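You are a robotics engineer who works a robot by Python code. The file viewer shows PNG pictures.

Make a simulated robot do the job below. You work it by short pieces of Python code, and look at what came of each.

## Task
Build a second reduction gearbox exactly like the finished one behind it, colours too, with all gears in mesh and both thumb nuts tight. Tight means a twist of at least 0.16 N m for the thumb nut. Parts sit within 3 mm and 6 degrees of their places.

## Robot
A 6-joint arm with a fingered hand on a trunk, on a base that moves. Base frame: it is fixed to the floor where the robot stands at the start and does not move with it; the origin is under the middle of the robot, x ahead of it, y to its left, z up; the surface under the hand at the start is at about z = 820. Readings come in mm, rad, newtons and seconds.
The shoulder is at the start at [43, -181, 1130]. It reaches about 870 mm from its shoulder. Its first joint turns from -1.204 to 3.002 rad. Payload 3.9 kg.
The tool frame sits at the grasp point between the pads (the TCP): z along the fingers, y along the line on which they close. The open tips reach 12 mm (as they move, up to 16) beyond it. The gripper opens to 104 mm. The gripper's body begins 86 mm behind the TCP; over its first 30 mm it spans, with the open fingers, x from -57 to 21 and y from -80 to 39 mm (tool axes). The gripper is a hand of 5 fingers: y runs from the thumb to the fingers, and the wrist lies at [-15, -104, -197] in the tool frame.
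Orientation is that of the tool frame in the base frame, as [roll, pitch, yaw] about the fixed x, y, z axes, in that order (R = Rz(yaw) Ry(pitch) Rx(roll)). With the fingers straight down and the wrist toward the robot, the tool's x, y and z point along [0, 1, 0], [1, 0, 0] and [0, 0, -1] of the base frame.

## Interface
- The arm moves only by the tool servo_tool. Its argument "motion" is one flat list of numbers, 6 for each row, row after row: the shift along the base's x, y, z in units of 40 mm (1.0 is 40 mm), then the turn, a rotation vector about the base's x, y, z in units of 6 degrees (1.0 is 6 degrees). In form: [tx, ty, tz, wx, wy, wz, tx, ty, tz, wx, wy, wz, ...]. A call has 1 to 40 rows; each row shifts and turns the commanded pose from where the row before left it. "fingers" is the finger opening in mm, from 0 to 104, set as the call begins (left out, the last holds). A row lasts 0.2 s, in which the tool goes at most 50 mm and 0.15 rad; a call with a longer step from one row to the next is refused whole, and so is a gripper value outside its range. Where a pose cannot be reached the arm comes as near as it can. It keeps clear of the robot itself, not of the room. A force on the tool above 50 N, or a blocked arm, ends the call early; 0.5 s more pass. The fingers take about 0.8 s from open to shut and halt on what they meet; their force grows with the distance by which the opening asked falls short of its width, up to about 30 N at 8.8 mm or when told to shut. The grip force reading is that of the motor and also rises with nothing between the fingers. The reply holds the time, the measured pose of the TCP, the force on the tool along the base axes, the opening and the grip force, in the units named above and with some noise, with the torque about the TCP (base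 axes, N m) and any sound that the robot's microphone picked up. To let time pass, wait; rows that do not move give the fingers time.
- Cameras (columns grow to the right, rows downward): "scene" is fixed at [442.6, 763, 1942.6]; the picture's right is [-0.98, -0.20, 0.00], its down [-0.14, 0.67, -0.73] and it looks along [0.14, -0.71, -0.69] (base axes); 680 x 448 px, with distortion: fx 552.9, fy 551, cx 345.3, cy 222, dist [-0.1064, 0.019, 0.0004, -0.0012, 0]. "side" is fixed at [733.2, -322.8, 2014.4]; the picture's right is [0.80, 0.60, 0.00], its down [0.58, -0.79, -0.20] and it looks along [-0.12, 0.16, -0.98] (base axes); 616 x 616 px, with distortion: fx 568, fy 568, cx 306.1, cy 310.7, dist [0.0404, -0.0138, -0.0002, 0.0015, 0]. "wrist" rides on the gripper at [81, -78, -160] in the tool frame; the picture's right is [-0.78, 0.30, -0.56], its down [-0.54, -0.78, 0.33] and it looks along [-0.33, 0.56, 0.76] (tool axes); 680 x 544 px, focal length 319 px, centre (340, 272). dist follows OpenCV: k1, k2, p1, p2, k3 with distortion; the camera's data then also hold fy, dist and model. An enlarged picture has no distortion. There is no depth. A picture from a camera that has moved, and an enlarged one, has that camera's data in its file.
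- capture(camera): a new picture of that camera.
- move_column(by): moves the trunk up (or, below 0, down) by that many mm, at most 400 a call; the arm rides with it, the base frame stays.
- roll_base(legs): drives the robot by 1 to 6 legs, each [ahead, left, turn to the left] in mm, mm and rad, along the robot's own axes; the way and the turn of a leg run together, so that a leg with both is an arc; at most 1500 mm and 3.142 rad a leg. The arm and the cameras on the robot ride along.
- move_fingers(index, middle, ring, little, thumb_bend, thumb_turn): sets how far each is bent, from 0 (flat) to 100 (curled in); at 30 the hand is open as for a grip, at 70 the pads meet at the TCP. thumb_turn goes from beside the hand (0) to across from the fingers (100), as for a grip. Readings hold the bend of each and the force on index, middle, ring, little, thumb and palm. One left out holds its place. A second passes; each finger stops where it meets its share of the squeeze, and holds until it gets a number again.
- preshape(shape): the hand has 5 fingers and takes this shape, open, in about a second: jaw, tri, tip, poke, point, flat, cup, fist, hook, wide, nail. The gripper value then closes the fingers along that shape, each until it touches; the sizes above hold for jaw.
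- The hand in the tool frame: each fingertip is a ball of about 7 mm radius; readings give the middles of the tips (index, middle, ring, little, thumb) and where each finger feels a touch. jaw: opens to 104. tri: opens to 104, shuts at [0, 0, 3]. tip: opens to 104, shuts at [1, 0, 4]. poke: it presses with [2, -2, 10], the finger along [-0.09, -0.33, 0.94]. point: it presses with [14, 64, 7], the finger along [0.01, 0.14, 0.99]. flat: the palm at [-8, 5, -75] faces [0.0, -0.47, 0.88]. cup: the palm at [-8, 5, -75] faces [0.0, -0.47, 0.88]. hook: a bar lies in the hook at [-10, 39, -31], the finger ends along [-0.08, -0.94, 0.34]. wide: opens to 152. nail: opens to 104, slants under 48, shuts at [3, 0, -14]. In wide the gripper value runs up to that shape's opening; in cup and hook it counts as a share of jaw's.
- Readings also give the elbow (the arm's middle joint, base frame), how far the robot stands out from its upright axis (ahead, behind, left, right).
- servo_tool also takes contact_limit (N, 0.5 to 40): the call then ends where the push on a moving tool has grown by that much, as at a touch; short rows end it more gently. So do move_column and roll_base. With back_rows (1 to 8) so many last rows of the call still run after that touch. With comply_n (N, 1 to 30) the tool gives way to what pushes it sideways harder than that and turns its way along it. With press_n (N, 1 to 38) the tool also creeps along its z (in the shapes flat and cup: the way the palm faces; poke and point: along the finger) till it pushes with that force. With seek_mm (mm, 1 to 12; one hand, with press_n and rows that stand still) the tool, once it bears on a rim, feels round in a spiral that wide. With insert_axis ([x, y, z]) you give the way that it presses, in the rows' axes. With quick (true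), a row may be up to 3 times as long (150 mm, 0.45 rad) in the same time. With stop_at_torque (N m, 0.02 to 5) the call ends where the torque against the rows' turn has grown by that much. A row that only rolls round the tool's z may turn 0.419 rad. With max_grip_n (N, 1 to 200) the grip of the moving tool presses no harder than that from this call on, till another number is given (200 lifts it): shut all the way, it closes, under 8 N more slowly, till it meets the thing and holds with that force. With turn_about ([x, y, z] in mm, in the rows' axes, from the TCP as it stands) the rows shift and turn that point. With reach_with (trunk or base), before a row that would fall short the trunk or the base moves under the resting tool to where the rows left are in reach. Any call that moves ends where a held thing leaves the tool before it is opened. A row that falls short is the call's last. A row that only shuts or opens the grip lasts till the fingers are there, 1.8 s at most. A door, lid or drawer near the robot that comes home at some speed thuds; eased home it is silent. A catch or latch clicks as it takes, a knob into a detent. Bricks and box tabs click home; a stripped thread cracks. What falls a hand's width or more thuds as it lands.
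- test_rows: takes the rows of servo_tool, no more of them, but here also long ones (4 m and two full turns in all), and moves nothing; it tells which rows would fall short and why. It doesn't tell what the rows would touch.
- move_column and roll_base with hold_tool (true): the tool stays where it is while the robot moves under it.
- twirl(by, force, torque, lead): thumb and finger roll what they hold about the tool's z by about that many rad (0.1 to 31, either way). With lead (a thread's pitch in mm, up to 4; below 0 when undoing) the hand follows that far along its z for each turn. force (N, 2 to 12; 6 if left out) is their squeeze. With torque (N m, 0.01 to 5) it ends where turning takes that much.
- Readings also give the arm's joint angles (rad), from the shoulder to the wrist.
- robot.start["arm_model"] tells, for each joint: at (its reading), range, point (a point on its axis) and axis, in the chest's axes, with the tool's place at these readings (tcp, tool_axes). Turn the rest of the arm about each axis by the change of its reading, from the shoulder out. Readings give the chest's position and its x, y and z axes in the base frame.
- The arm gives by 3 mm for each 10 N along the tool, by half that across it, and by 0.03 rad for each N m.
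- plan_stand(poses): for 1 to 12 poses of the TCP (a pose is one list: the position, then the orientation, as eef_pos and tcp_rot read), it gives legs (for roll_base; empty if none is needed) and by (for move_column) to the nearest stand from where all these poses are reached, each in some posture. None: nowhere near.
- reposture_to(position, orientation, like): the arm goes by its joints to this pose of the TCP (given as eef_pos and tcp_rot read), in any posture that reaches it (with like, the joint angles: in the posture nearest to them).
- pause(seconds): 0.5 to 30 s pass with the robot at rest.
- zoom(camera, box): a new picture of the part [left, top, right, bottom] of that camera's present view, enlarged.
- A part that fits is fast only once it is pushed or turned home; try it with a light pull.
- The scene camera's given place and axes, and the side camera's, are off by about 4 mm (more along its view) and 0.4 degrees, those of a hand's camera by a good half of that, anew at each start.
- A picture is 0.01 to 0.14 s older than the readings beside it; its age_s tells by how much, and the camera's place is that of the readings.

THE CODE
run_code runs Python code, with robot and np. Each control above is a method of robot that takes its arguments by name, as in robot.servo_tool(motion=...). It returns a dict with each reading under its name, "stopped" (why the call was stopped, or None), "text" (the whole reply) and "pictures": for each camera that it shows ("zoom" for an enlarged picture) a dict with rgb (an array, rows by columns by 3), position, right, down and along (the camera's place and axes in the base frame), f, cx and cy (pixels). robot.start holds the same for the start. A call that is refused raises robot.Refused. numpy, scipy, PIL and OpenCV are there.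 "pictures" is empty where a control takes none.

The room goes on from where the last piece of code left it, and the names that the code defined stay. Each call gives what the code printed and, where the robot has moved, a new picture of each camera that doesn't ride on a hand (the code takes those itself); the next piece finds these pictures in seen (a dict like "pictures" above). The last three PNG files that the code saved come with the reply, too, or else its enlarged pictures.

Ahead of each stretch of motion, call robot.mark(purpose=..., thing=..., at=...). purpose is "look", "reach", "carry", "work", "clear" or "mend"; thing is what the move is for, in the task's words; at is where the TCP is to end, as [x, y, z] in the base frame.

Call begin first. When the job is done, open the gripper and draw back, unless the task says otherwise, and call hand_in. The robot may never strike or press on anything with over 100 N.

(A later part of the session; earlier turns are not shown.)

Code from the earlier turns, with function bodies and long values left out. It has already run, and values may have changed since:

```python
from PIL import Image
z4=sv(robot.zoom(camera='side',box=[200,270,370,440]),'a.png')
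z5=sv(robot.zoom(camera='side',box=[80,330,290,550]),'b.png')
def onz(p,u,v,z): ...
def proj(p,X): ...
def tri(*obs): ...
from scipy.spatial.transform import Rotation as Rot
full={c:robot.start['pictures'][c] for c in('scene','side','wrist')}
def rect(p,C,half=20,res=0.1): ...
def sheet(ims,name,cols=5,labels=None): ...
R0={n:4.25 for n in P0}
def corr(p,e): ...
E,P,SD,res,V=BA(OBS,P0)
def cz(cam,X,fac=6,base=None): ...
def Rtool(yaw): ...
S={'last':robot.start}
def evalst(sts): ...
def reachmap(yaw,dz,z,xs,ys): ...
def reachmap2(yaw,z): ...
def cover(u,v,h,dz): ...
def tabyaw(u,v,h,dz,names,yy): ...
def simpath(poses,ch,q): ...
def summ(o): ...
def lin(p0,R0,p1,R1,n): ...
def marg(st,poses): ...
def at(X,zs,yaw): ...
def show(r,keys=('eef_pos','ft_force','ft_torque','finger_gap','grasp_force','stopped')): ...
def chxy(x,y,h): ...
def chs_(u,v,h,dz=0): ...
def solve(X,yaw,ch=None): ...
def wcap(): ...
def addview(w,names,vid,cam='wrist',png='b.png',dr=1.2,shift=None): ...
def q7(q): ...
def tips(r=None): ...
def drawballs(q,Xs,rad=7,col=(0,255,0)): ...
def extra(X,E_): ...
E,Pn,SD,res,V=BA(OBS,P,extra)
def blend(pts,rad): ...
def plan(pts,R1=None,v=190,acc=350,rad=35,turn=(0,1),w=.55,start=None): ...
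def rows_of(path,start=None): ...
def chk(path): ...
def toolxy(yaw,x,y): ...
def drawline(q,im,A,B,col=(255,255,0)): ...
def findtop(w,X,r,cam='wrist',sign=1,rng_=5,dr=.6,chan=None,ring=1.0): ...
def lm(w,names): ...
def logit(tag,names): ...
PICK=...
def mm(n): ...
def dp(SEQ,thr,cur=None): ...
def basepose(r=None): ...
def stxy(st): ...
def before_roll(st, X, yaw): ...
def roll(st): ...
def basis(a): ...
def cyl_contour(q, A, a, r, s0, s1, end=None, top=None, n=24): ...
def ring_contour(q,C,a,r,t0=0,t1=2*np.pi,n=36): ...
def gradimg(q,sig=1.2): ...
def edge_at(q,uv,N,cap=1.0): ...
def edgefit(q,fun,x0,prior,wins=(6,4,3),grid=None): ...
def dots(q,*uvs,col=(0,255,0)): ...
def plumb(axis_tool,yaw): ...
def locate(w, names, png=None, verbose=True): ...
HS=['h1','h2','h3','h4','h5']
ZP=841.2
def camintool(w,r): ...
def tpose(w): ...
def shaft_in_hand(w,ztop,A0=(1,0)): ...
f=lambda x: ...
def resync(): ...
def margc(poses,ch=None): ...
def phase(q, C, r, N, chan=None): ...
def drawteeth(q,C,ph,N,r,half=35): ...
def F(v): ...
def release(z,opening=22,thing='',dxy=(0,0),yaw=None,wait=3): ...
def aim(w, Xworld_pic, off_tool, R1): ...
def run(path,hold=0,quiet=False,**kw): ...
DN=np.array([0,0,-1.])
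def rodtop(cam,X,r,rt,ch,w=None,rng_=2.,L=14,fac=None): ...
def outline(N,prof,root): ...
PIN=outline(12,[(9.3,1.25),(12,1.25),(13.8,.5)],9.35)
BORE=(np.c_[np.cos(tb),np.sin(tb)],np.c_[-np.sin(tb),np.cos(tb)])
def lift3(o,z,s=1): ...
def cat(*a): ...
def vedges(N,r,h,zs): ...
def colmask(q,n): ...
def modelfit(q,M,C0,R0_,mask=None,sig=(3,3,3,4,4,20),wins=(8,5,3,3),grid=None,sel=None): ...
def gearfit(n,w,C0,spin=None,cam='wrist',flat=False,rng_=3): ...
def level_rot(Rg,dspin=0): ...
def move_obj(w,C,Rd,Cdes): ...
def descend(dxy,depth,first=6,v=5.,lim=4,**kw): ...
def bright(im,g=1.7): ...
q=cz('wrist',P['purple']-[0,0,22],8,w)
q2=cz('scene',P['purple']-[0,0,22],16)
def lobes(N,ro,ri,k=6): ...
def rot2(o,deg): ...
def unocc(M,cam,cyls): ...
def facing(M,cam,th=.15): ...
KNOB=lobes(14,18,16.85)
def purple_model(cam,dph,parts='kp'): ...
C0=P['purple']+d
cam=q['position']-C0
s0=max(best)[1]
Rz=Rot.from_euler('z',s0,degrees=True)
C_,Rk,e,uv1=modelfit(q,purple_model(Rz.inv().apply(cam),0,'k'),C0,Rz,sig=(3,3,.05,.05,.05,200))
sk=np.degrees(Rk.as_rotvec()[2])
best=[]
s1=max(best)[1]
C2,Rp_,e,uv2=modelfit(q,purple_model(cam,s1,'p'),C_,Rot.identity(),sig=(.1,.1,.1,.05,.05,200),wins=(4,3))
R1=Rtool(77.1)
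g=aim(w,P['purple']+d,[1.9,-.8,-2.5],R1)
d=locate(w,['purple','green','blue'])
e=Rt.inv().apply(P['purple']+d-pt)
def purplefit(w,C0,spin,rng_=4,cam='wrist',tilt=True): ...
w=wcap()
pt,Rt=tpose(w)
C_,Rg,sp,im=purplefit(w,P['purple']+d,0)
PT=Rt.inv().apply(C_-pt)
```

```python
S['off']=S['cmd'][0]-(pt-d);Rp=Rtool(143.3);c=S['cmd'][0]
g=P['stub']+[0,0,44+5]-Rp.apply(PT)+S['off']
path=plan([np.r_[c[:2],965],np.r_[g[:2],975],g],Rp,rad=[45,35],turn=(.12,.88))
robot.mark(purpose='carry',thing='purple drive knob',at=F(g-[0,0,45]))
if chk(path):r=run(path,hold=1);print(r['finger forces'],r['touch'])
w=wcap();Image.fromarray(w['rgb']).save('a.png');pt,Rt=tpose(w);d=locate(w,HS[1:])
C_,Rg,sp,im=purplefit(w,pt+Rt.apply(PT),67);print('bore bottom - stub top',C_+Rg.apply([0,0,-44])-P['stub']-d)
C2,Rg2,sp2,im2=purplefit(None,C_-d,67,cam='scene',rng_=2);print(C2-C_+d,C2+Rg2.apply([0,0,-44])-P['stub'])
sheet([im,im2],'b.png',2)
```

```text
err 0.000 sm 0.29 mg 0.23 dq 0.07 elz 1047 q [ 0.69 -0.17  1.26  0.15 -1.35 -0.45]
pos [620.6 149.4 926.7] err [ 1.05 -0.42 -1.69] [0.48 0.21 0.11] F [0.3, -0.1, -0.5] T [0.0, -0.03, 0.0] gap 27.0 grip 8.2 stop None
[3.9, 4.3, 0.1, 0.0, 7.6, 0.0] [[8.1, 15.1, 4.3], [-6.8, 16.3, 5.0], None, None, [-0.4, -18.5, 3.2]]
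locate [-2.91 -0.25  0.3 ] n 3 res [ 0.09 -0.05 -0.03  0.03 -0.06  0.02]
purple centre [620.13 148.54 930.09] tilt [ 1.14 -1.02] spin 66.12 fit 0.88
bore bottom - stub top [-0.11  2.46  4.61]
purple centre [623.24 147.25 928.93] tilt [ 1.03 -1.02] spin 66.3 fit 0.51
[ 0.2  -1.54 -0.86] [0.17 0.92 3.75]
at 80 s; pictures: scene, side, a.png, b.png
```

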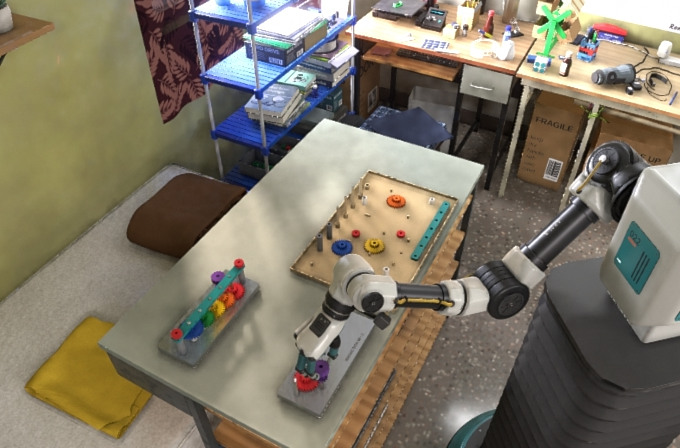

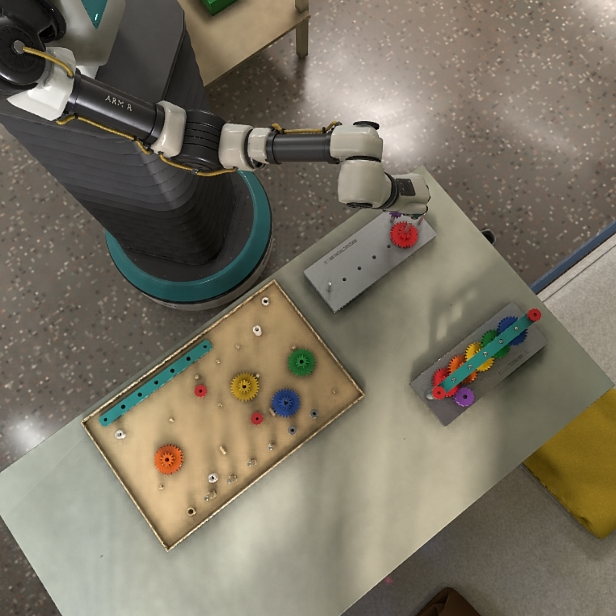

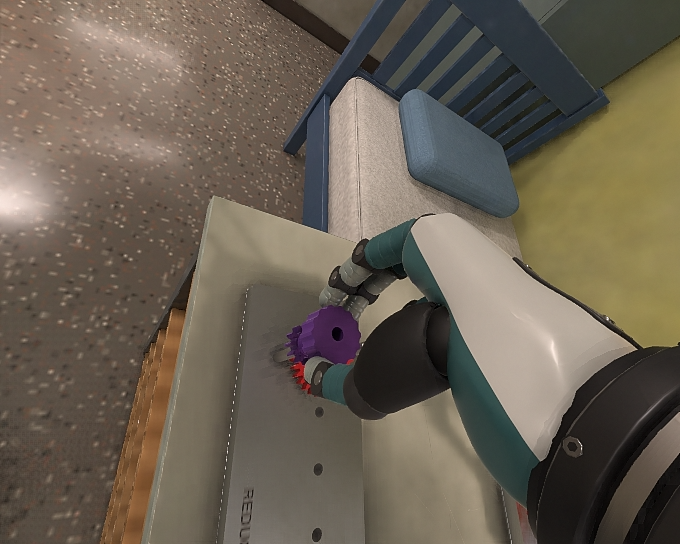

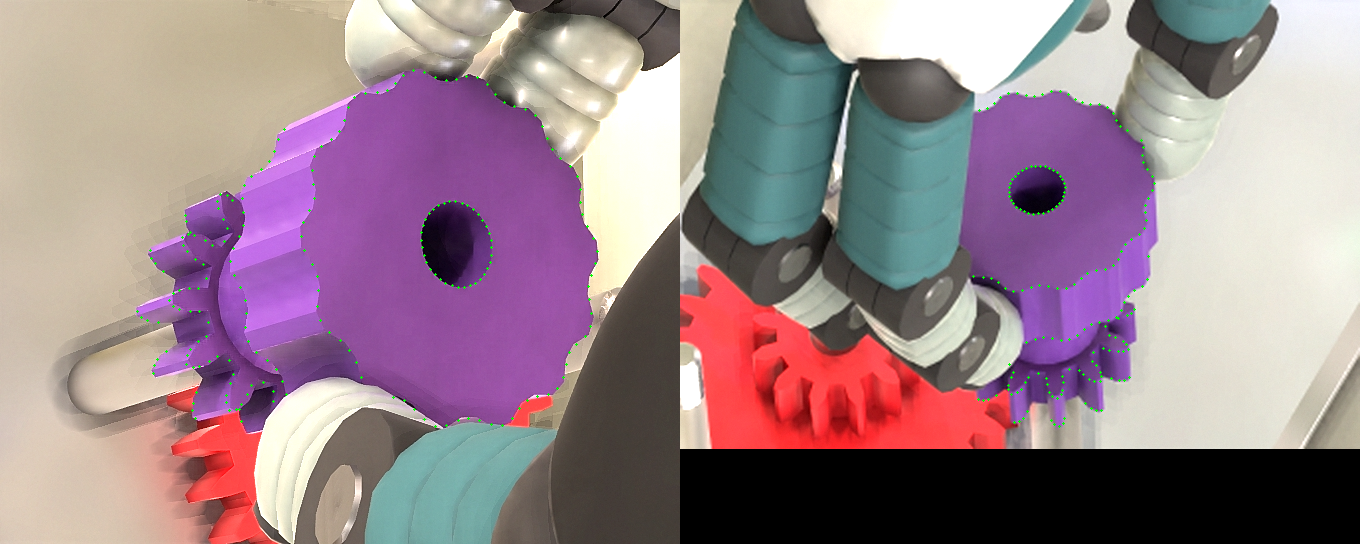

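```python
def rodfoot(w,X,r,h=14,cam='wrist',rng_=2.5):
    q=cz(cam,X+[0,0,h/2],6 if cam=='wrist' else 12,w);f=lambda x:cyl_contour(q,X+[x[0],x[1],0],DN,r,-h,-1,0,n=16);g_=np.arange(-rng_,rng_+.01,.2)
    x,e,uv=edgefit(q,f,[0,0],lambda y:[0],grid=[[i,j] for i in g_ for j in g_],wins=(3,2));return X+[x[0],x[1],0],e,dots(q,uv)
foot=np.r_[P['stub'][:2],ZP];Cf,e,im=rodfoot(w,foot+d,4);print('foot',Cf-foot-d,e)
def fuse(w,d,Cw,Cs,cam='scene'):
    a=corr(w,E['wrist']);a['position']=a['position']-d;b=corr(full[cam],E[cam]);b={k:v for k,v in b.items()}
    return tri((a,*proj(a,Cw-d)),(b,*proj(b,Cs)))
for dd in(d,Cf-foot):
    X,res=fuse(w,dd,C_+Rg.apply([0,0,-44]),C2+Rg2.apply([0,0,-44]));print(X-P['stub'],res)
sheet([im],'a.png',1)
```

```text
foot [0.68 0.02 0.  ] 0.41631274941332186
[-0.41  2.25  5.69] [0.2943917061658283, 0.2943917061659351]
[-0.56  2.15  5.2 ] [0.5601900593227501, 0.5601900593225759]
at 80 s; pictures: a.png
```

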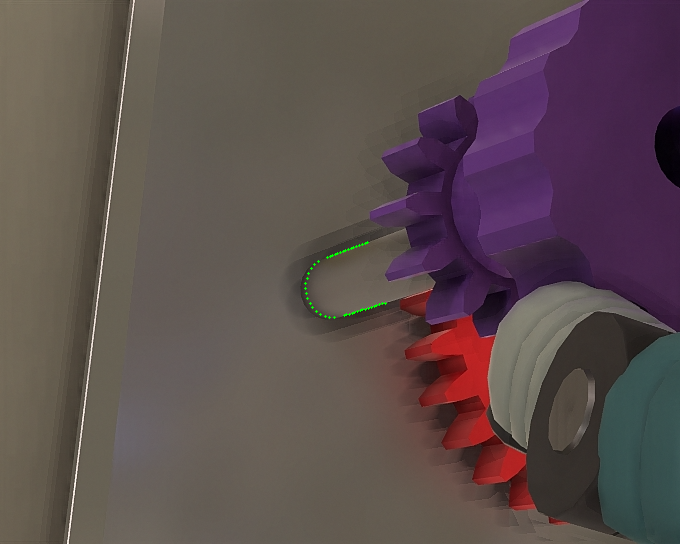

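```python
Bc=P['stub']+d+[-.45,2.25,5.3]
g,Rn=move_obj(w,Bc,level_rot(Rg,.8),P['stub']+d+[0,0,2.5]);print(g-S['cmd'][0])
r=run(plan([g],Rn,v=30,acc=100),hold=1)
w=wcap();pt,Rt=tpose(w);d=locate(w,HS[1:]);C_,Rg,sp,im=purplefit(w,pt+Rt.apply(PT),67);print('wrist',C_+Rg.apply([0,0,-44])-P['stub']-d)
C2,Rg2,sp2,im2=purplefit(None,C_-d,67,cam='scene',rng_=2)
X,res=fuse(w,d,C_+Rg.apply([0,0,-44]),C2+Rg2.apply([0,0,-44]));print(X-P['stub'],res);print('foot',rodfoot(w,foot+d,4,10)[0]-foot-d)
sheet([im,im2],'b.png',2)
```

```text
[-0.37 -1.5  -2.77]
pos [620.8 146.3 925.5] err [ 1.62 -2.02 -0.11] [ 0.05  0.08 -0.06] F [0.6, 0.7, -0.4] T [-0.01, 0.01, 0.04] gap 27.0 grip 8.3 stop None
locate [-3.03  0.27  0.52] n 3 res [ 0.1  -0.06 -0.04  0.04 -0.06  0.02]
purple centre [619.89 147.19 927.88] tilt [-0.56  0.32] spin 67.03 fit 0.86
wrist [ 1.07 -0.44  2.16]
purple centre [622.18 145.86 926.35] tilt [-0.13  0.33] spin 67.1 fit 0.5
[-0.1  -0.35  3.58] [0.358201535655623, 0.3582015356557518]
foot [ 0.82  0.02 -0.  ]
at 80 s; pictures: scene, side, b.png
```

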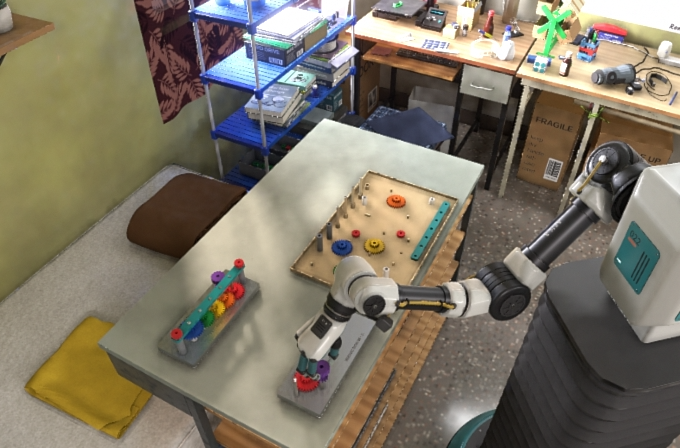

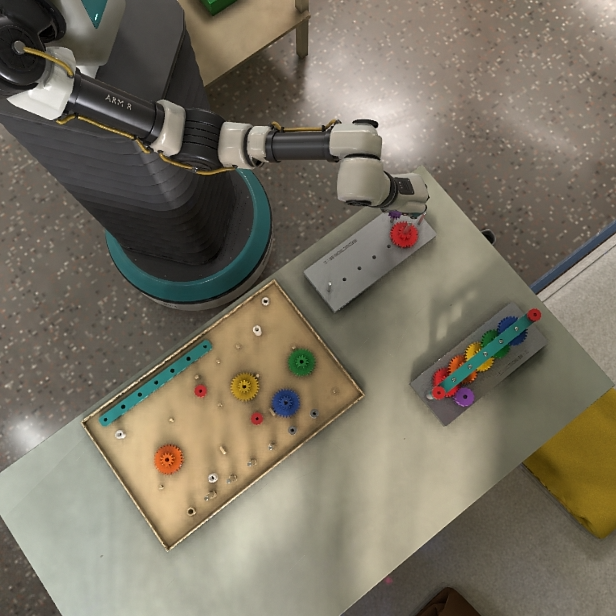

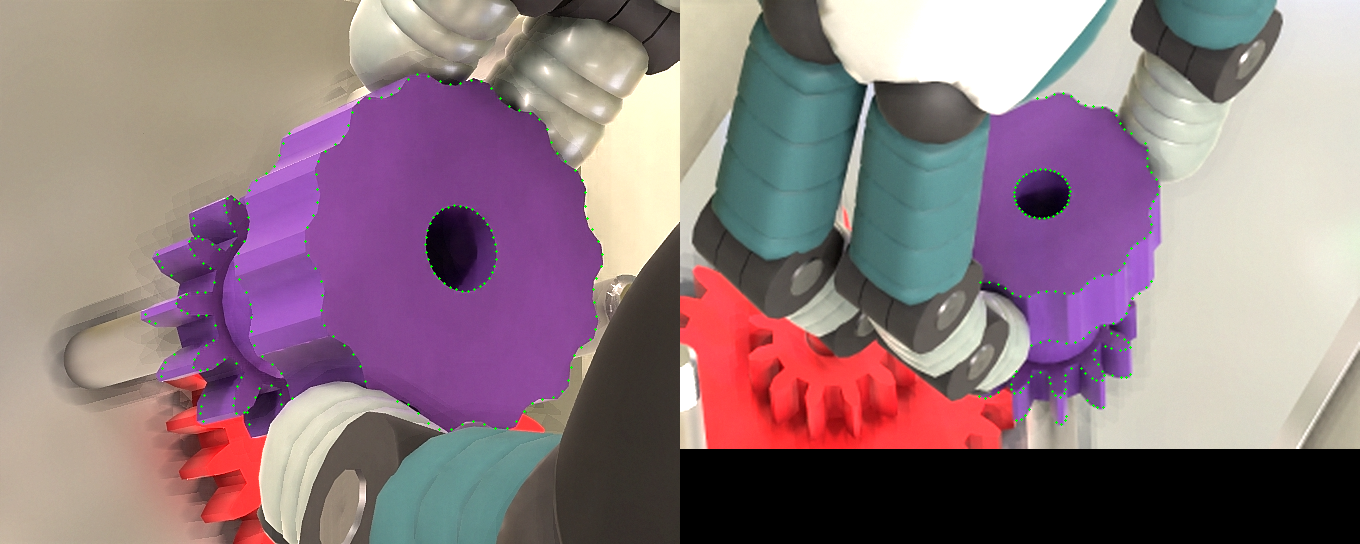

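```python
r=descend([.15,.35],43.3+1.5,lim=4);print(r['finger forces'],r['touch'])
w=wcap();pt,Rt=tpose(w);d=locate(w,HS[1:]);C_,Rg,sp,im=purplefit(w,pt+Rt.apply(PT),67);print('top - stub foot',C_-d-foot)
sheet([im,cz('scene',foot+[0,0,20],10)['rgb']],'b.png',2)
```

```text
pos [619.7 149.7 882.6] err [0.37 1.03 1.79] [-0.05  0.14 -0.06] F [-0.1, 0.0, -0.6] T [0.01, -0.03, -0.01] gap 28.4 grip 10.4 stop stopped in row 14: the force on the tool changed by as much as was asked; the commanded pose now lies on the row's line, as far along as the tool got
[4.9, 5.9, 0.1, 0.1, 10.1, 0.0] [[6.9, 15.2, 4.9], [-7.1, 15.5, 5.0], None, None, [-1.5, -19.1, 2.6]]
  skip h2 4.22 0.21
locate [-3.32 -0.81 -0.31] n 1 res [0. 0.]
purple centre [619.66 146.62 884.25] tilt [0.   0.23] spin 67.13 fit 0.88
top - stub foot [ 0.7   0.31 43.35]
at 84 s; pictures: scene, side, b.png
```

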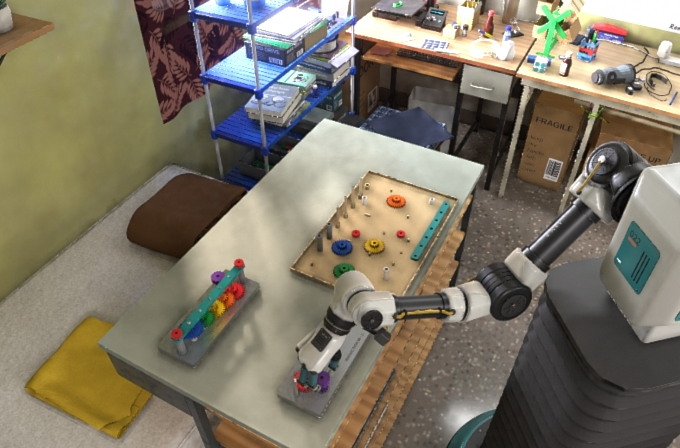

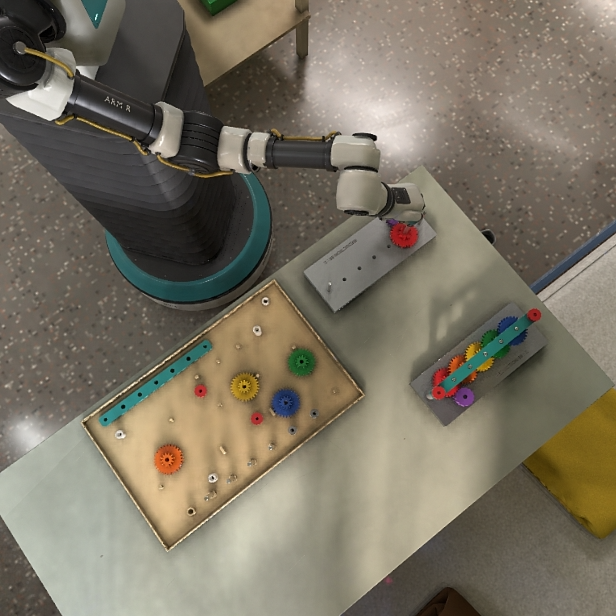

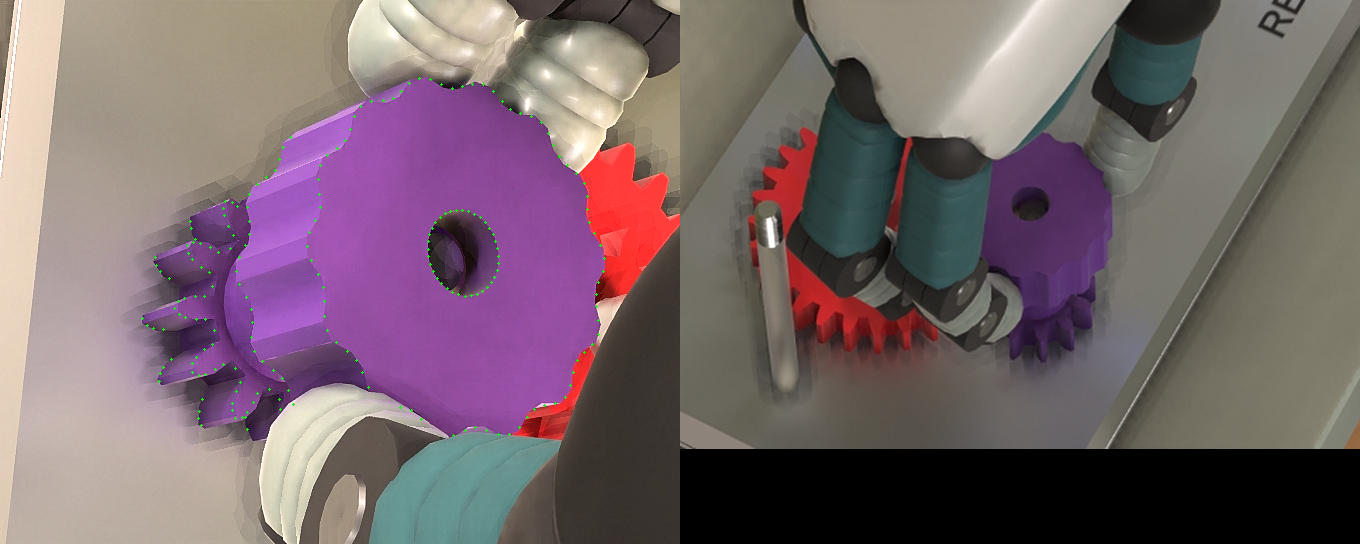

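```python
for n in('s2','s3','s4','s5','sp1','sp2','sp3','sp4','orange','yellow','green','blue','post1','post2','nut1','nut2'):
    zz=PICK[n];print(f'{n:7s}',np.array([margc(at(P[n],zz,y)).min() for y in(30,45,60,75,90,105)]))
for n in('h2','h3','h4','h5','studA','studB'):
    print(f'{n:7s}',np.array([margc(at(P[n],(855,990),y)).min() for y in(30,45,60,75,90,105)]))
```

```text
s2      [ 0.16  0.16  0.13  0.11  0.08 -0.1 ]
s3      [0.19 0.2  0.17 0.15 0.14 0.06]
s4      [0.21 0.24 0.22 0.19 0.17 0.14]
s5      [0.22 0.26 0.26 0.24 0.22 0.18]
sp1     [0.07 0.17 0.25 0.27 0.22 0.19]
sp2     [-0.1 -0.1 -0.1 -0.1 -0.1 -0.1]
sp3     [ 0.18  0.18  0.15  0.12  0.12 -0.1 ]
sp4     [0.07 0.17 0.26 0.21 0.15 0.06]
orange  [-0.1 -0.1 -0.1 -0.1 -0.1 -0.1]
yellow  [ 0.22  0.23  0.16  0.04 -0.1  -0.1 ]
green   [0.28 0.37 0.4  0.37 0.35 0.32]
blue    [0.29 0.33 0.34 0.31 0.29 0.27]
post1   [0.15 0.23 0.26 0.28 0.26 0.21]
post2   [0.19 0.25 0.27 0.27 0.24 0.2 ]
nut1    [0.31 0.29 0.25 0.21 0.18 0.17]
nut2    [-0.1 -0.1 -0.1 -0.1 -0.1 -0.1]
h2      [-0.1   0.11  0.12  0.13  0.17  0.22]
h3      [0.15 0.15 0.15 0.18 0.22 0.28]
h4      [0.19 0.19 0.2  0.23 0.29 0.36]
h5      [0.18 0.24 0.26 0.31 0.37 0.42]
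studA   [-0.1  -0.1  -0.1  -0.1   0.1   0.13]
studB   [0.14 0.24 0.31 0.35 0.37 0.38]
at 84 s; pictures: none, as the robot has not moved
```

```python
TRAY=['yellow','green','blue','orange','nut1','nut2','post1','post2','br0','br6']
def goto_pick(n,z,yaw,thing,zend,fingers=None,ztr=950,first=None):
    c,Rc=S['cmd'];g=np.r_[P[n][:2],z]+np.r_[S['off'][:2],0]
    robot.mark(purpose='reach',thing=thing,at=F(np.r_[P[n][:2],zend]))
    u=(c-g)[:2]/np.linalg.norm((c-g)[:2])
    pts=([np.r_[c[:2],ztr]] if c[2]<ztr-3 else [])+[np.r_[g[:2]+u*25,max(ztr,z)],g]
    path=plan(pts,yaw,rad=[min(20,ztr-c[2])]*(len(pts)-2)+[40],turn=(.06,.9))
    assert chk(path)
    return run(path,**({} if fingers is None else dict(fingers=fingers)))
def let_go(thing,opening,z=928,dxy=(0,0),wait=2):
    c,Rc=S['cmd'];g=np.r_[c[:2]+dxy,z];robot.mark(purpose='clear',thing=thing,at=F(g))
    return run([(c,Rc)]*wait+plan([g],v=100),fingers=opening)
S['off']=np.array([-1.,0,0])
let_go('purple drive knob',42)
goto_pick('s5',935,60,'second shaft',897)
r=show(robot.preshape(shape='tip'))
w=wcap();Image.fromarray(w['rgb']).save('a.png');d=locate(w,TRAY);C_,e,im,q=rodtop('wrist',P['s5']+d,4,2.75,1.25,w,rng_=3);print(C_-d-P['s5'],e)
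C2,Rg,im2=gearfit('red',None,P['h1']+[0,0,18],cam='side',flat=True,spin=0);sheet([im,im2],'b.png',2)
```

```text
pos [621.6 147.2 928.2] err [ 1.9 -2.5  0.2] [ 0.05  0.08 -0.06] F [0.2, 0.3, 0.3] T [-0.02, 0.03, 0.0] gap 42.4 grip 0.1 stop None
err 0.000 sm 0.28 mg 0.24 dq 0.07 elz 1024 q [ 0.45  0.74  1.18  0.25 -1.21  0.72]
pos [ 703.1 -386.7  934.4] err [ 2.65 -1.83 -0.6 ] [-0.12  0.03  0.16] F [-1.3, 0.4, 0.1] T [0.01, -0.03, 0.01] gap 42.4 grip 0.1 stop None
eef_pos: [702.9, -386.8, 934.2] | ft_force: [0.0, -0.1, -0.2] | ft_torque: [-0.01, -0.05, -0.02] | finger_gap: 98.5 | grasp_force: 0.2 | stopped: None | rpy [179.97   0.11  60.16]
locate [-0.33  1.85  1.25] n 5 res [-0.06 -0.17  0.22 -0.18  0.02  0.04 -0.12  0.2  -0.06  0.12]
[ 0.36 -1.38  0.  ] 0.44951265354108505
red centre [661.49 136.34 859.19] tilt [-0.   -0.33] spin 0.21 fit 0.5
at 93 s; pictures: scene, side, a.png, b.png
```

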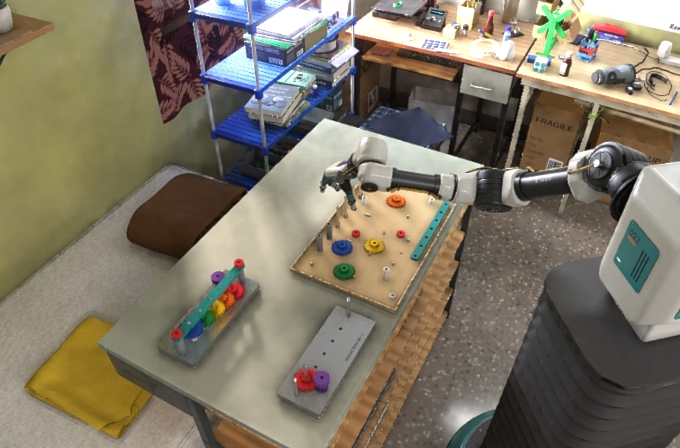

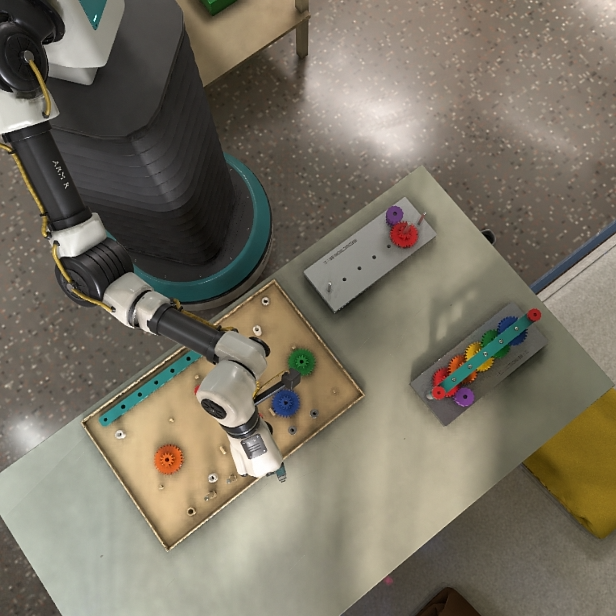

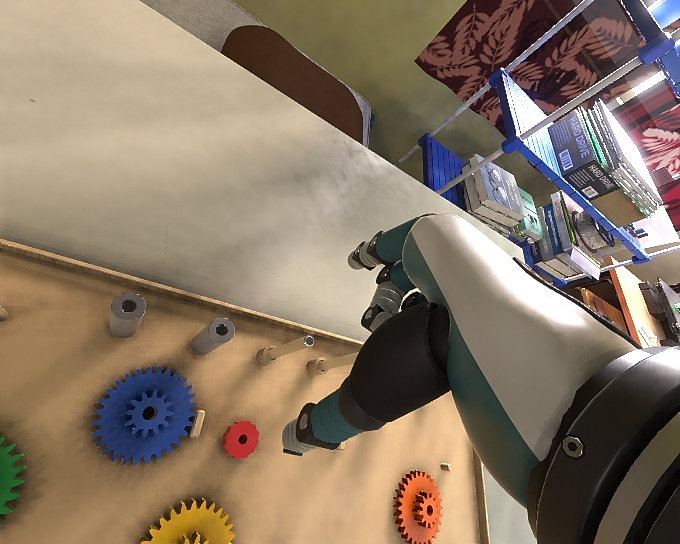

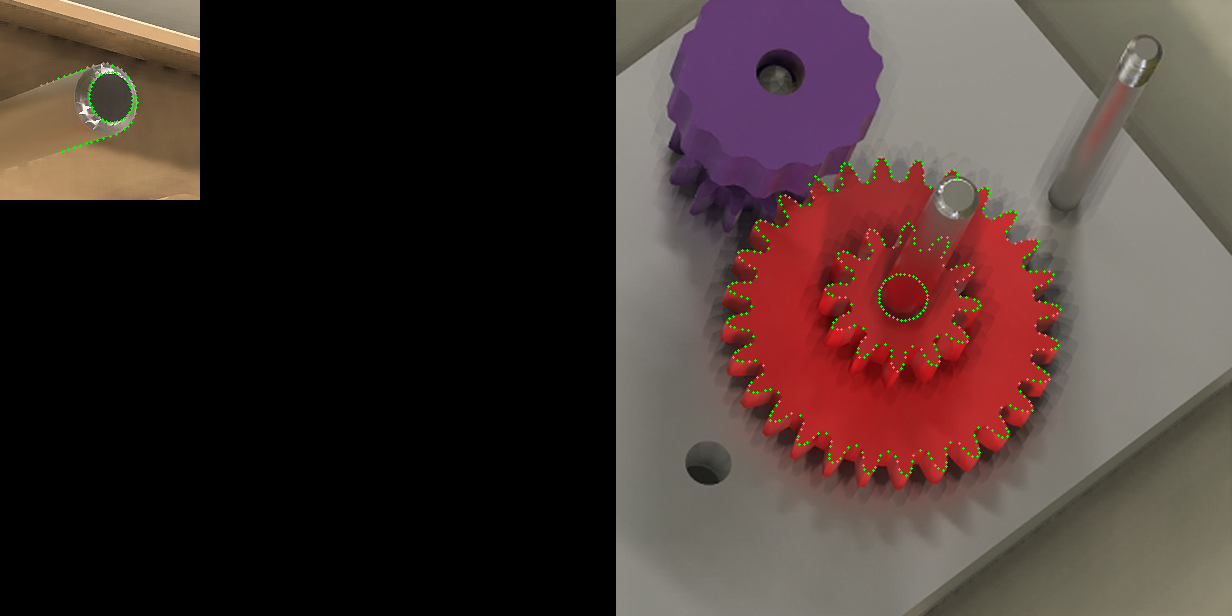

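```python
ST=np.array([1.2,.3,-8.5])
def pick_shaft(n,yaw,w,Cpic):
    R1=Rtool(yaw);g=aim(w,Cpic,ST,R1);run(plan([g+[0,0,15],g],R1,v=60),fingers=20,hold=1)
    for k in range(3):
        w=wcap();d=locate(w,TRAY,verbose=False);C_,e,im,q=rodtop('wrist',P[n]+d,4,2.75,1.25,w,rng_=3);pt,Rt=tpose(w);t=Rt.inv().apply(C_-pt);print('top in tool',t,'d',d,round(e,2))
        if abs(t[0]-ST[0])<.85 and abs(t[1]-ST[1])<1.4:break
        if k==2:return None
        g=aim(w,C_,[ST[0],ST[1],t[2]],R1);run([(g,R1)],hold=1)
    r=run([],hold=4,fingers=0,max_grip_n=12);print(r['finger forces'],r['touch']);S['off']=S['cmd'][0]-(pt-d);return t
P['s5']=C_-d
t=pick_shaft('s5',60,w,C_)
w=wcap();A,B,im=shaft_in_hand(w,t[2]);sheet([im],'a.png',1)
```

```text
pos [ 701.3 -385.2  898.4] err [ 1.15 -2.32  0.01] [-0.12  0.03  0.16] F [0.5, 0.6, -0.2] T [0.0, 0.04, 0.0] gap 21.4 grip 0.0 stop None
top in tool [-0.41  0.73 -7.4 ] d [-0.41  0.9   0.7 ] 0.43
pos [ 700.1 -384.8  898.2] err [ 0.38 -0.33 -0.19] [-0.12  0.03  0.16] F [-0.4, 1.3, 0.5] T [0.02, 0.01, 0.0] gap 18.4 grip 0.0 stop None
top in tool [ 0.48  2.38 -7.92] d [-0.73  1.96  1.47] 0.5
pos [ 701.7 -386.2  898.5] err [ 0.55 -0.07  0.11] [-0.12  0.03  0.16] F [0.9, -0.5, 0.7] T [0.01, -0.02, 0.0] gap 18.4 grip 0.1 stop None
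top in tool [ 1.59 -0.88 -7.99] d [0.14 0.92 1.02] 0.42
pos [ 701.5 -386.3  898.5] err [ 0.35 -0.17  0.11] [-0.12  0.03  0.16] F [0.13, 0.15, 0.32] T [-0.03, -0.02, -0.02] gap 0.7 grip 5.4 stop None
[4.8, 0.1, 0.0, 0.0, 5.1, 0.1] [[-0.2, 4.0, 5.0], None, None, None, [0.1, -4.3, 2.8]]
top [ 1.07 -0.8  -7.99] tip [-2.93  3.22 71.8 ] lean deg [-2.87  2.87] fit 0.55 0.61
at 99 s; pictures: scene, side, a.png
```

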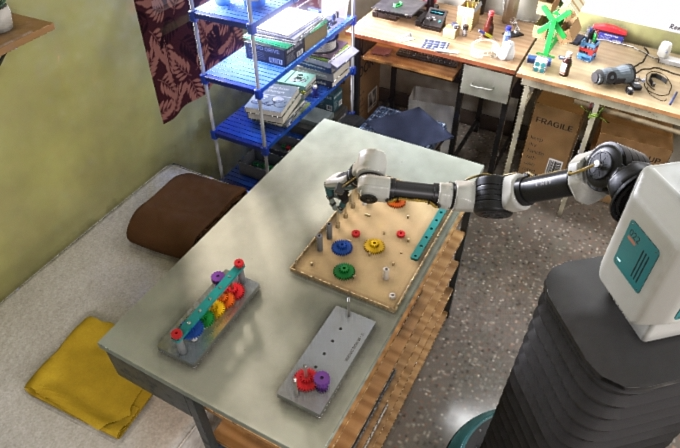

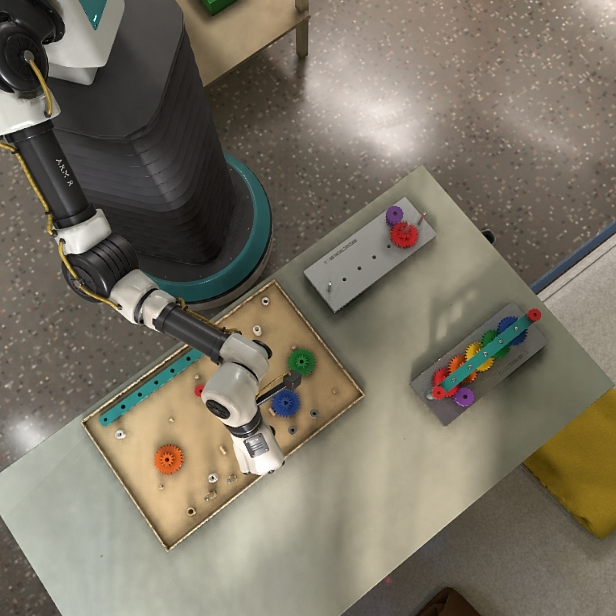

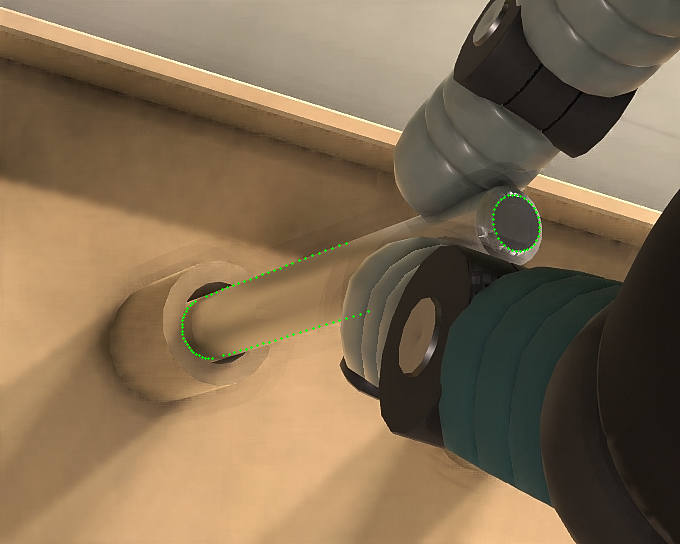

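```python
def carry_shaft(h,yaw,thing,zt):
    c,Rc=S['cmd'];Rp=Rtool(yaw);g=P[h]+[0,0,12]-Rp.apply([1,0,zt+80])+S['off']
    path=plan([c+[0,0,20]],v=45)
    u=(g-c)[:2]/np.linalg.norm((g-c)[:2])
    path+=plan([np.r_[c[:2],1005],np.r_[g[:2],1005],g],Rp,start=path[-1],rad=[30,45],turn=(.15,.85))
    robot.mark(purpose='carry',thing=thing,at=F(g-[0,0,26]))
    assert chk(path);r=run(path,hold=1);print(r['finger forces'],r['touch']);return r
def see_shaft(h,zt,lms):
    w=wcap();d=locate(w,lms);pt,Rt=tpose(w);A,B,im=shaft_in_hand(w,zt);tip=pt+Rt.apply(B);a=Rt.apply(A-B)/80
    print('tip - hole',tip-P[h]-d,'lean',np.degrees(a[:2]),'cmd-true',S['cmd'][0]-pt+d);return w,d,tip,a,im
def lev(a):
    c=np.cross(a,[0,0,1.]);return Rot.from_rotvec(c/max(np.linalg.norm(c),1e-9)*np.arcsin(np.linalg.norm(c)))
ZT=t[2];carry_shaft('h2',90,'second shaft',ZT)
w,d,tip,a,im=see_shaft('h2',ZT,HS[2:]);sheet([im,w['rgb']],'a.png',2)
```

```text
err 0.000 sm 0.27 mg 0.16 dq 0.10 elz 1045 q [ 0.65 -0.23  1.17 -0.49 -1.25  0.5 ]
pos [649.7  96.8 924.8] err [ 0.55 -0.88 -1.37] [-0.   -0.03 -0.05] F [-0.3, -0.7, -0.7] T [0.01, -0.02, -0.04] gap 3.2 grip 5.6 stop None
[5.2, 0.0, 0.0, 0.1, 5.4, 0.0] [[0.1, 4.1, 3.2], None, None, None, [0.8, -4.8, 3.3]]
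locate [-2.09  1.05  0.44] n 3 res [-0.03  0.01 -0.01 -0.03  0.05  0.01]
top [ 0.74 -0.5  -7.99] tip [ 1.6  -3.82 71.93] lean deg [ 0.61 -2.38] fit 0.61 0.5
tip - hole [-1.32 -0.54 10.81] lean [ 2.41 -0.69] cmd-true [-3.28  2.89  2.25]
at 104 s; pictures: scene, side, a.png
```

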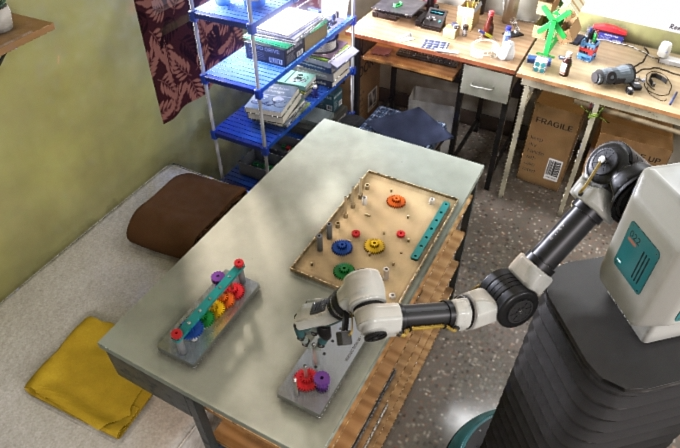

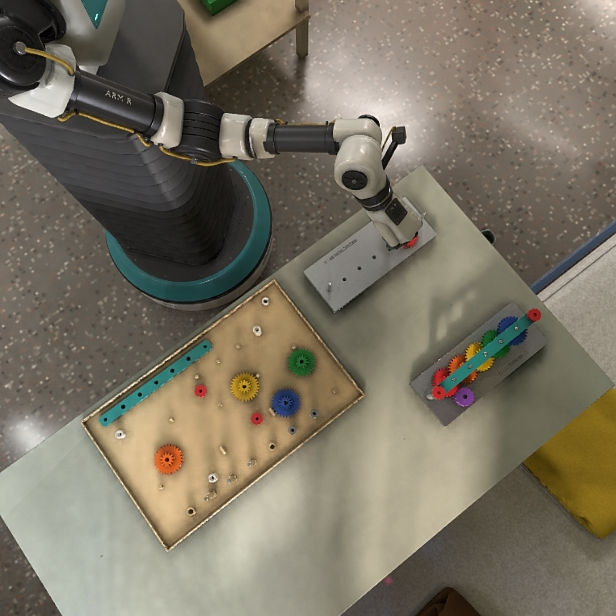

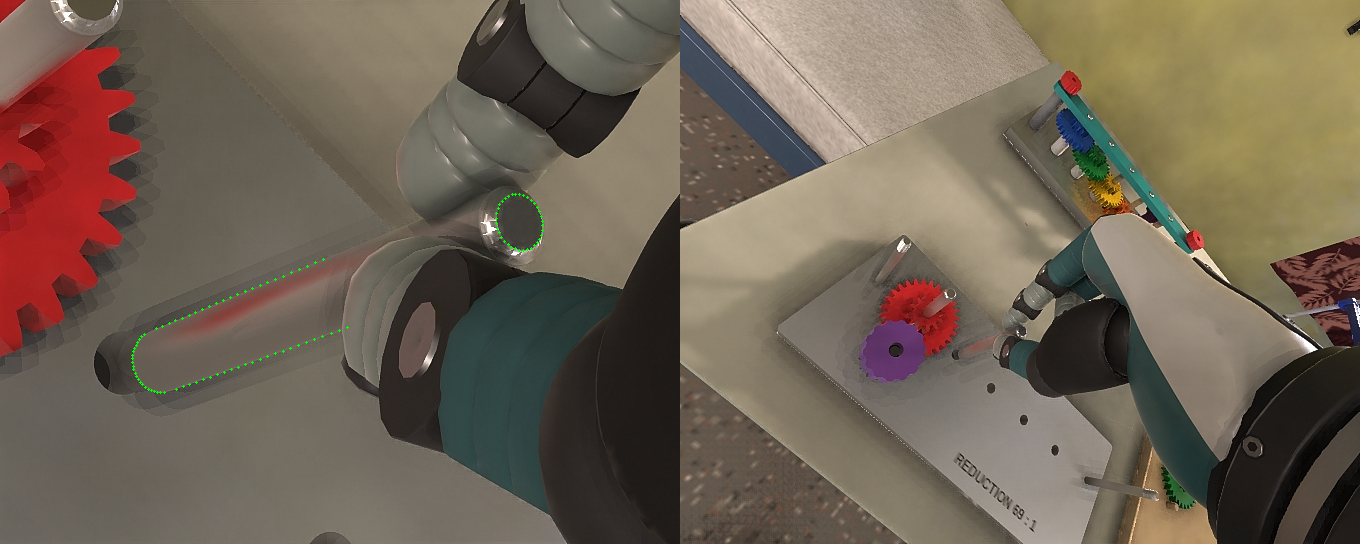

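```python
P['pk']=np.r_[P['stub'][:2],885.2];R0['pk']=4.27
def insert_shaft(h,zt,lms,w,d,tip,a):
    g,Rn=move_obj(w,tip,lev(a),P[h]+d+[0,0,2.5]);run(plan([g],Rn,v=35,acc=120),hold=1)
    w,d,tip,a,im=see_shaft(h,zt,lms);e=tip-P[h]-d
    if np.hypot(*e[:2])>2.2:return im,None
    r=descend(-e[:2]*.65,e[2]+14+3,lim=3,v=3.5);print(r['finger forces'],r['touch'])
    w=wcap();d=locate(w,lms);pt,Rt=tpose(w);print('true tcp',pt-d,'top z if not slipped',(pt-d)[2]-zt)
    return im,w
im,w=insert_shaft('h2',ZT,HS[2:]+['pk'],w,d,tip,a)
q=cz('scene',P['h2']+[0,0,35],10);sheet([im,drawline(q,dots(q),P['h2'],P['h2']+[0,0,65.8])],'a.png',2)
```

```text
pos [648.1  97.8 917.7] err [ 0.66 -1.28 -0.27] [0.11 0.14 0.25] F [0.1, 0.8, -0.5] T [-0.02, -0.01, 0.01] gap 3.2 grip 5.5 stop None
locate [-3.25  2.04  0.28] n 4 res [ 0.03  0.11 -0.01 -0.    0.03 -0.05 -0.05 -0.05]
top [ 0.69 -0.46 -7.99] tip [ 1.74 -3.9  71.92] lean deg [ 0.75 -2.46] fit 0.48 0.44
tip - hole [-0.55  0.56  3.2 ] lean [ 0.32 -0.08] cmd-true [-3.1   2.39  1.55]
pos [647.9  97.5 898.8] err [ 0.1  -1.22  1.03] [0.11 0.03 0.25] F [0.4, 0.6, 1.5] T [-0.04, -0.01, -0.01] gap 3.4 grip 9.7 stop None
[6.9, 0.1, 0.1, 0.0, 6.8, 0.1] [[-0.5, 3.6, 3.5], None, None, None, [0.2, -3.6, 2.6]]
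locate [-1.35  0.99  1.96] n 4 res [ 0.01  0.13  0.07 -0.02  0.16 -0.06 -0.24 -0.05]
true tcp [650.29  95.36 898.26] top z if not slipped 906.2519941814562
at 107 s; pictures: scene, side, a.png
```

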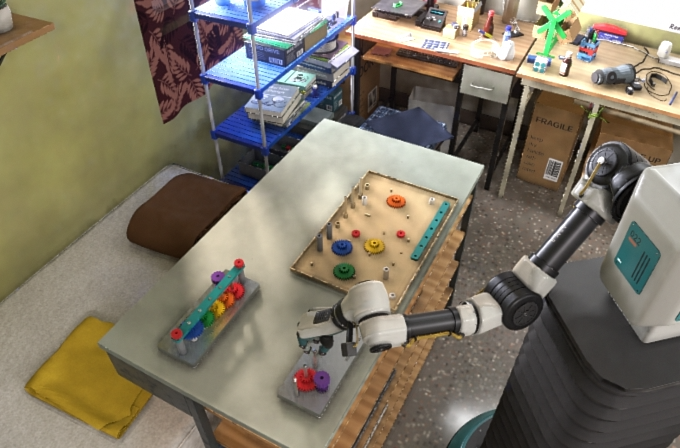

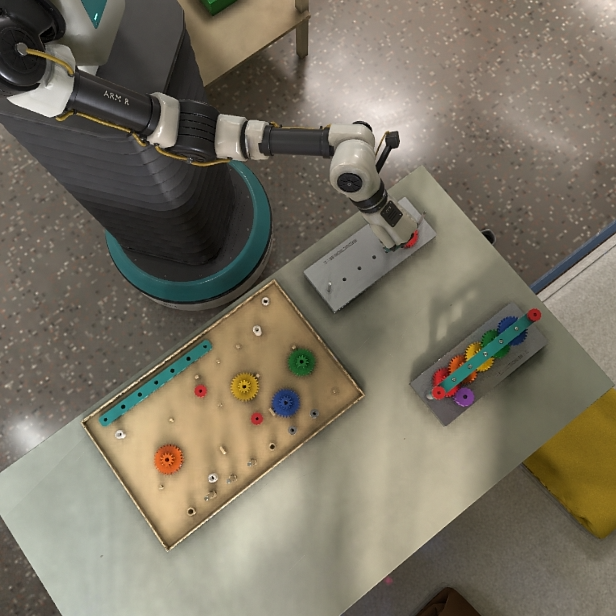

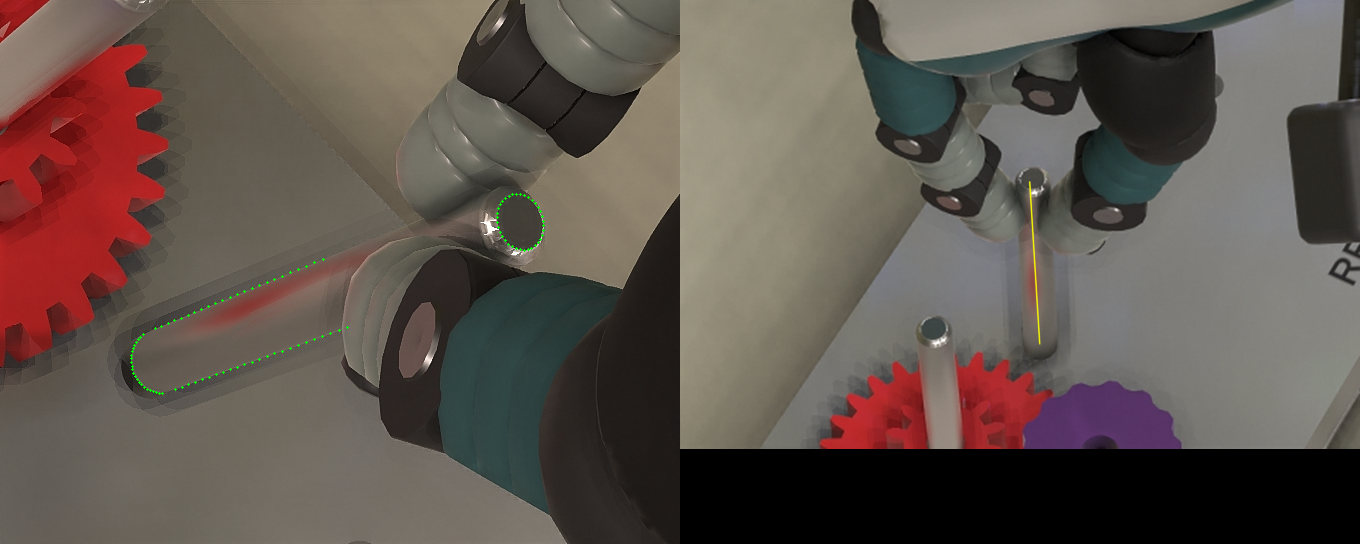

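```python
z4c=corr(z4,E['side']);z5c=corr(z5,E['side'])
cor=[onz(z4c,269,38,839),onz(z4c,595,456,839),onz(z5c,18,258,839)];print(cor)
e1=(cor[1]-cor[0])/np.linalg.norm(cor[1]-cor[0]);e2=(cor[2]-cor[0])/np.linalg.norm(cor[2]-cor[0])
for n in('sp1','sp2','sp3','sp4','br0','br6'):print(n,'from front wall',round((P[n]-cor[0])@e1,1),'from side walls',round((P[n]-cor[0])@e2,1),round((cor[2]-P[n])@e2,1))
S['off']=S['cmd'][0]-np.array([650.29,95.36,898.26])
let_go('second shaft',24,z=925)
goto_pick('sp1',885,74,'9 mm spacer',835)
r=show(robot.preshape(shape='tri'))
w=wcap();Image.fromarray(w['rgb']).save('a.png')
C_,e,im,q=rodtop('side',np.r_[P['h2'][:2],907],4,2.75,1.25);C2,e2_,im2,q2=rodtop('scene',np.r_[P['h2'][:2],907],4,2.75,1.25);print(C_-P['h2'],tri((q,*proj(q,C_)),(q2,*proj(q2,C2))));P['t2']=C_
sheet([im,im2,cz('wrist',P['sp1'],8,w)['rgb']],'b.png',3)
```

```text
[array([ 497.76, -109.82,  839.  ]), array([ 792.14, -194.29,  839.  ]), array([ 364.45, -575.21,  839.  ])]
sp1 from front wall 23.2 from side walls 41.2 443.0
sp2 from front wall 66.9 from side walls 436.9 47.3
sp3 from front wall 248.9 from side walls 338.0 146.1
sp4 from front wall 65.7 from side walls 93.1 391.1
br0 from front wall 23.7 from side walls 445.1 39.0
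br6 from front wall 24.3 from side walls 199.2 284.9
pos [647.6  97.3 924.7] err [-0.2  -1.42 -0.3 ] [0.11 0.14 0.25] F [0.8, 0.5, -0.1] T [-0.03, 0.03, 0.01] gap 25.3 grip 0.1 stop None
err 0.000 sm 0.33 mg 0.16 dq 0.14 elz 972 q [-0.04  0.19  2.02 -0.23 -1.47  0.71]
pos [ 506.3 -152.5  884.5] err [ 0.12 -0.11 -0.5 ] [0.08 0.07 0.2 ] F [-0.3, 0.1, 0.1] T [0.01, 0.0, 0.02] gap 25.3 grip 0.1 stop None
eef_pos: [506.5, -152.5, 884.1] | ft_force: [0.1, 0.2, -0.6] | ft_torque: [0.03, -0.02, -0.01] | finger_gap: 93.4 | grasp_force: 0.0 | stopped: None | rpy [-179.91   -0.06   74.2 ]
[ 0.1   0.1  65.82] (array([649.94,  97.08, 907.07]), [0.06290053629211904, 0.06290053629222536])
at 114 s; pictures: scene, side, a.png
```

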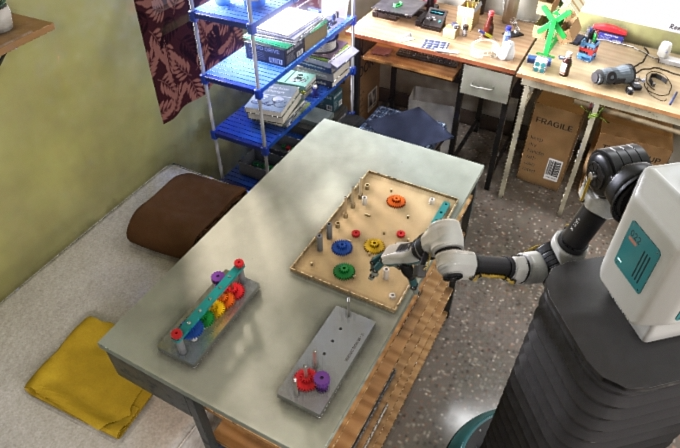

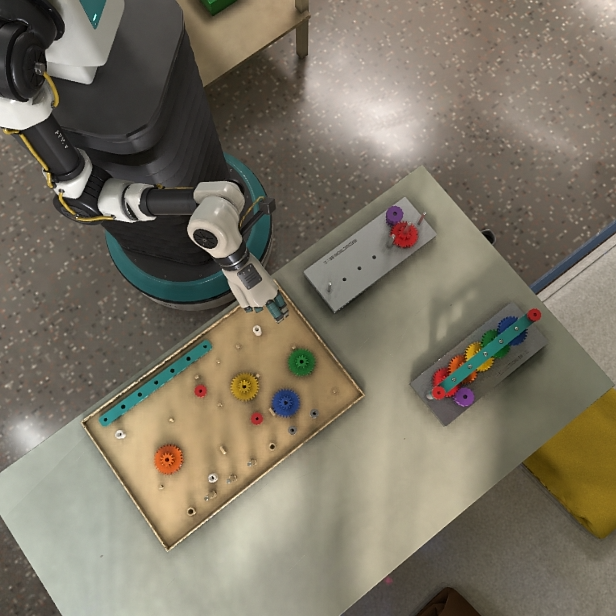

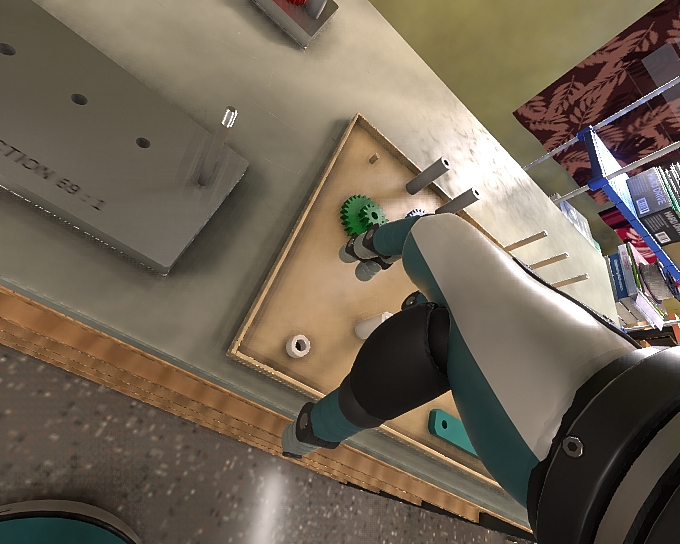

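```python
for y in(0,15,30,120,130,140,150,165):print(y,margc(at(P['sp1'],(835,885,930),y)))
sheet([cz('wrist',P['sp1'],10,w)['rgb'],cz('scene',P['sp1'],14)['rgb']],'b.png',2)
```

```text
0 [ 0.1 -0.1 -0.1]
15 [0.23 0.11 0.  ]
30 [0.37 0.24 0.12]
120 [0.34 0.27 0.19]
130 [0.33 0.26 0.18]
140 [0.33 0.25 0.18]
150 [0.33 0.26 0.19]
165 [0.33 0.27 0.21]
at 114 s; pictures: b.png
```

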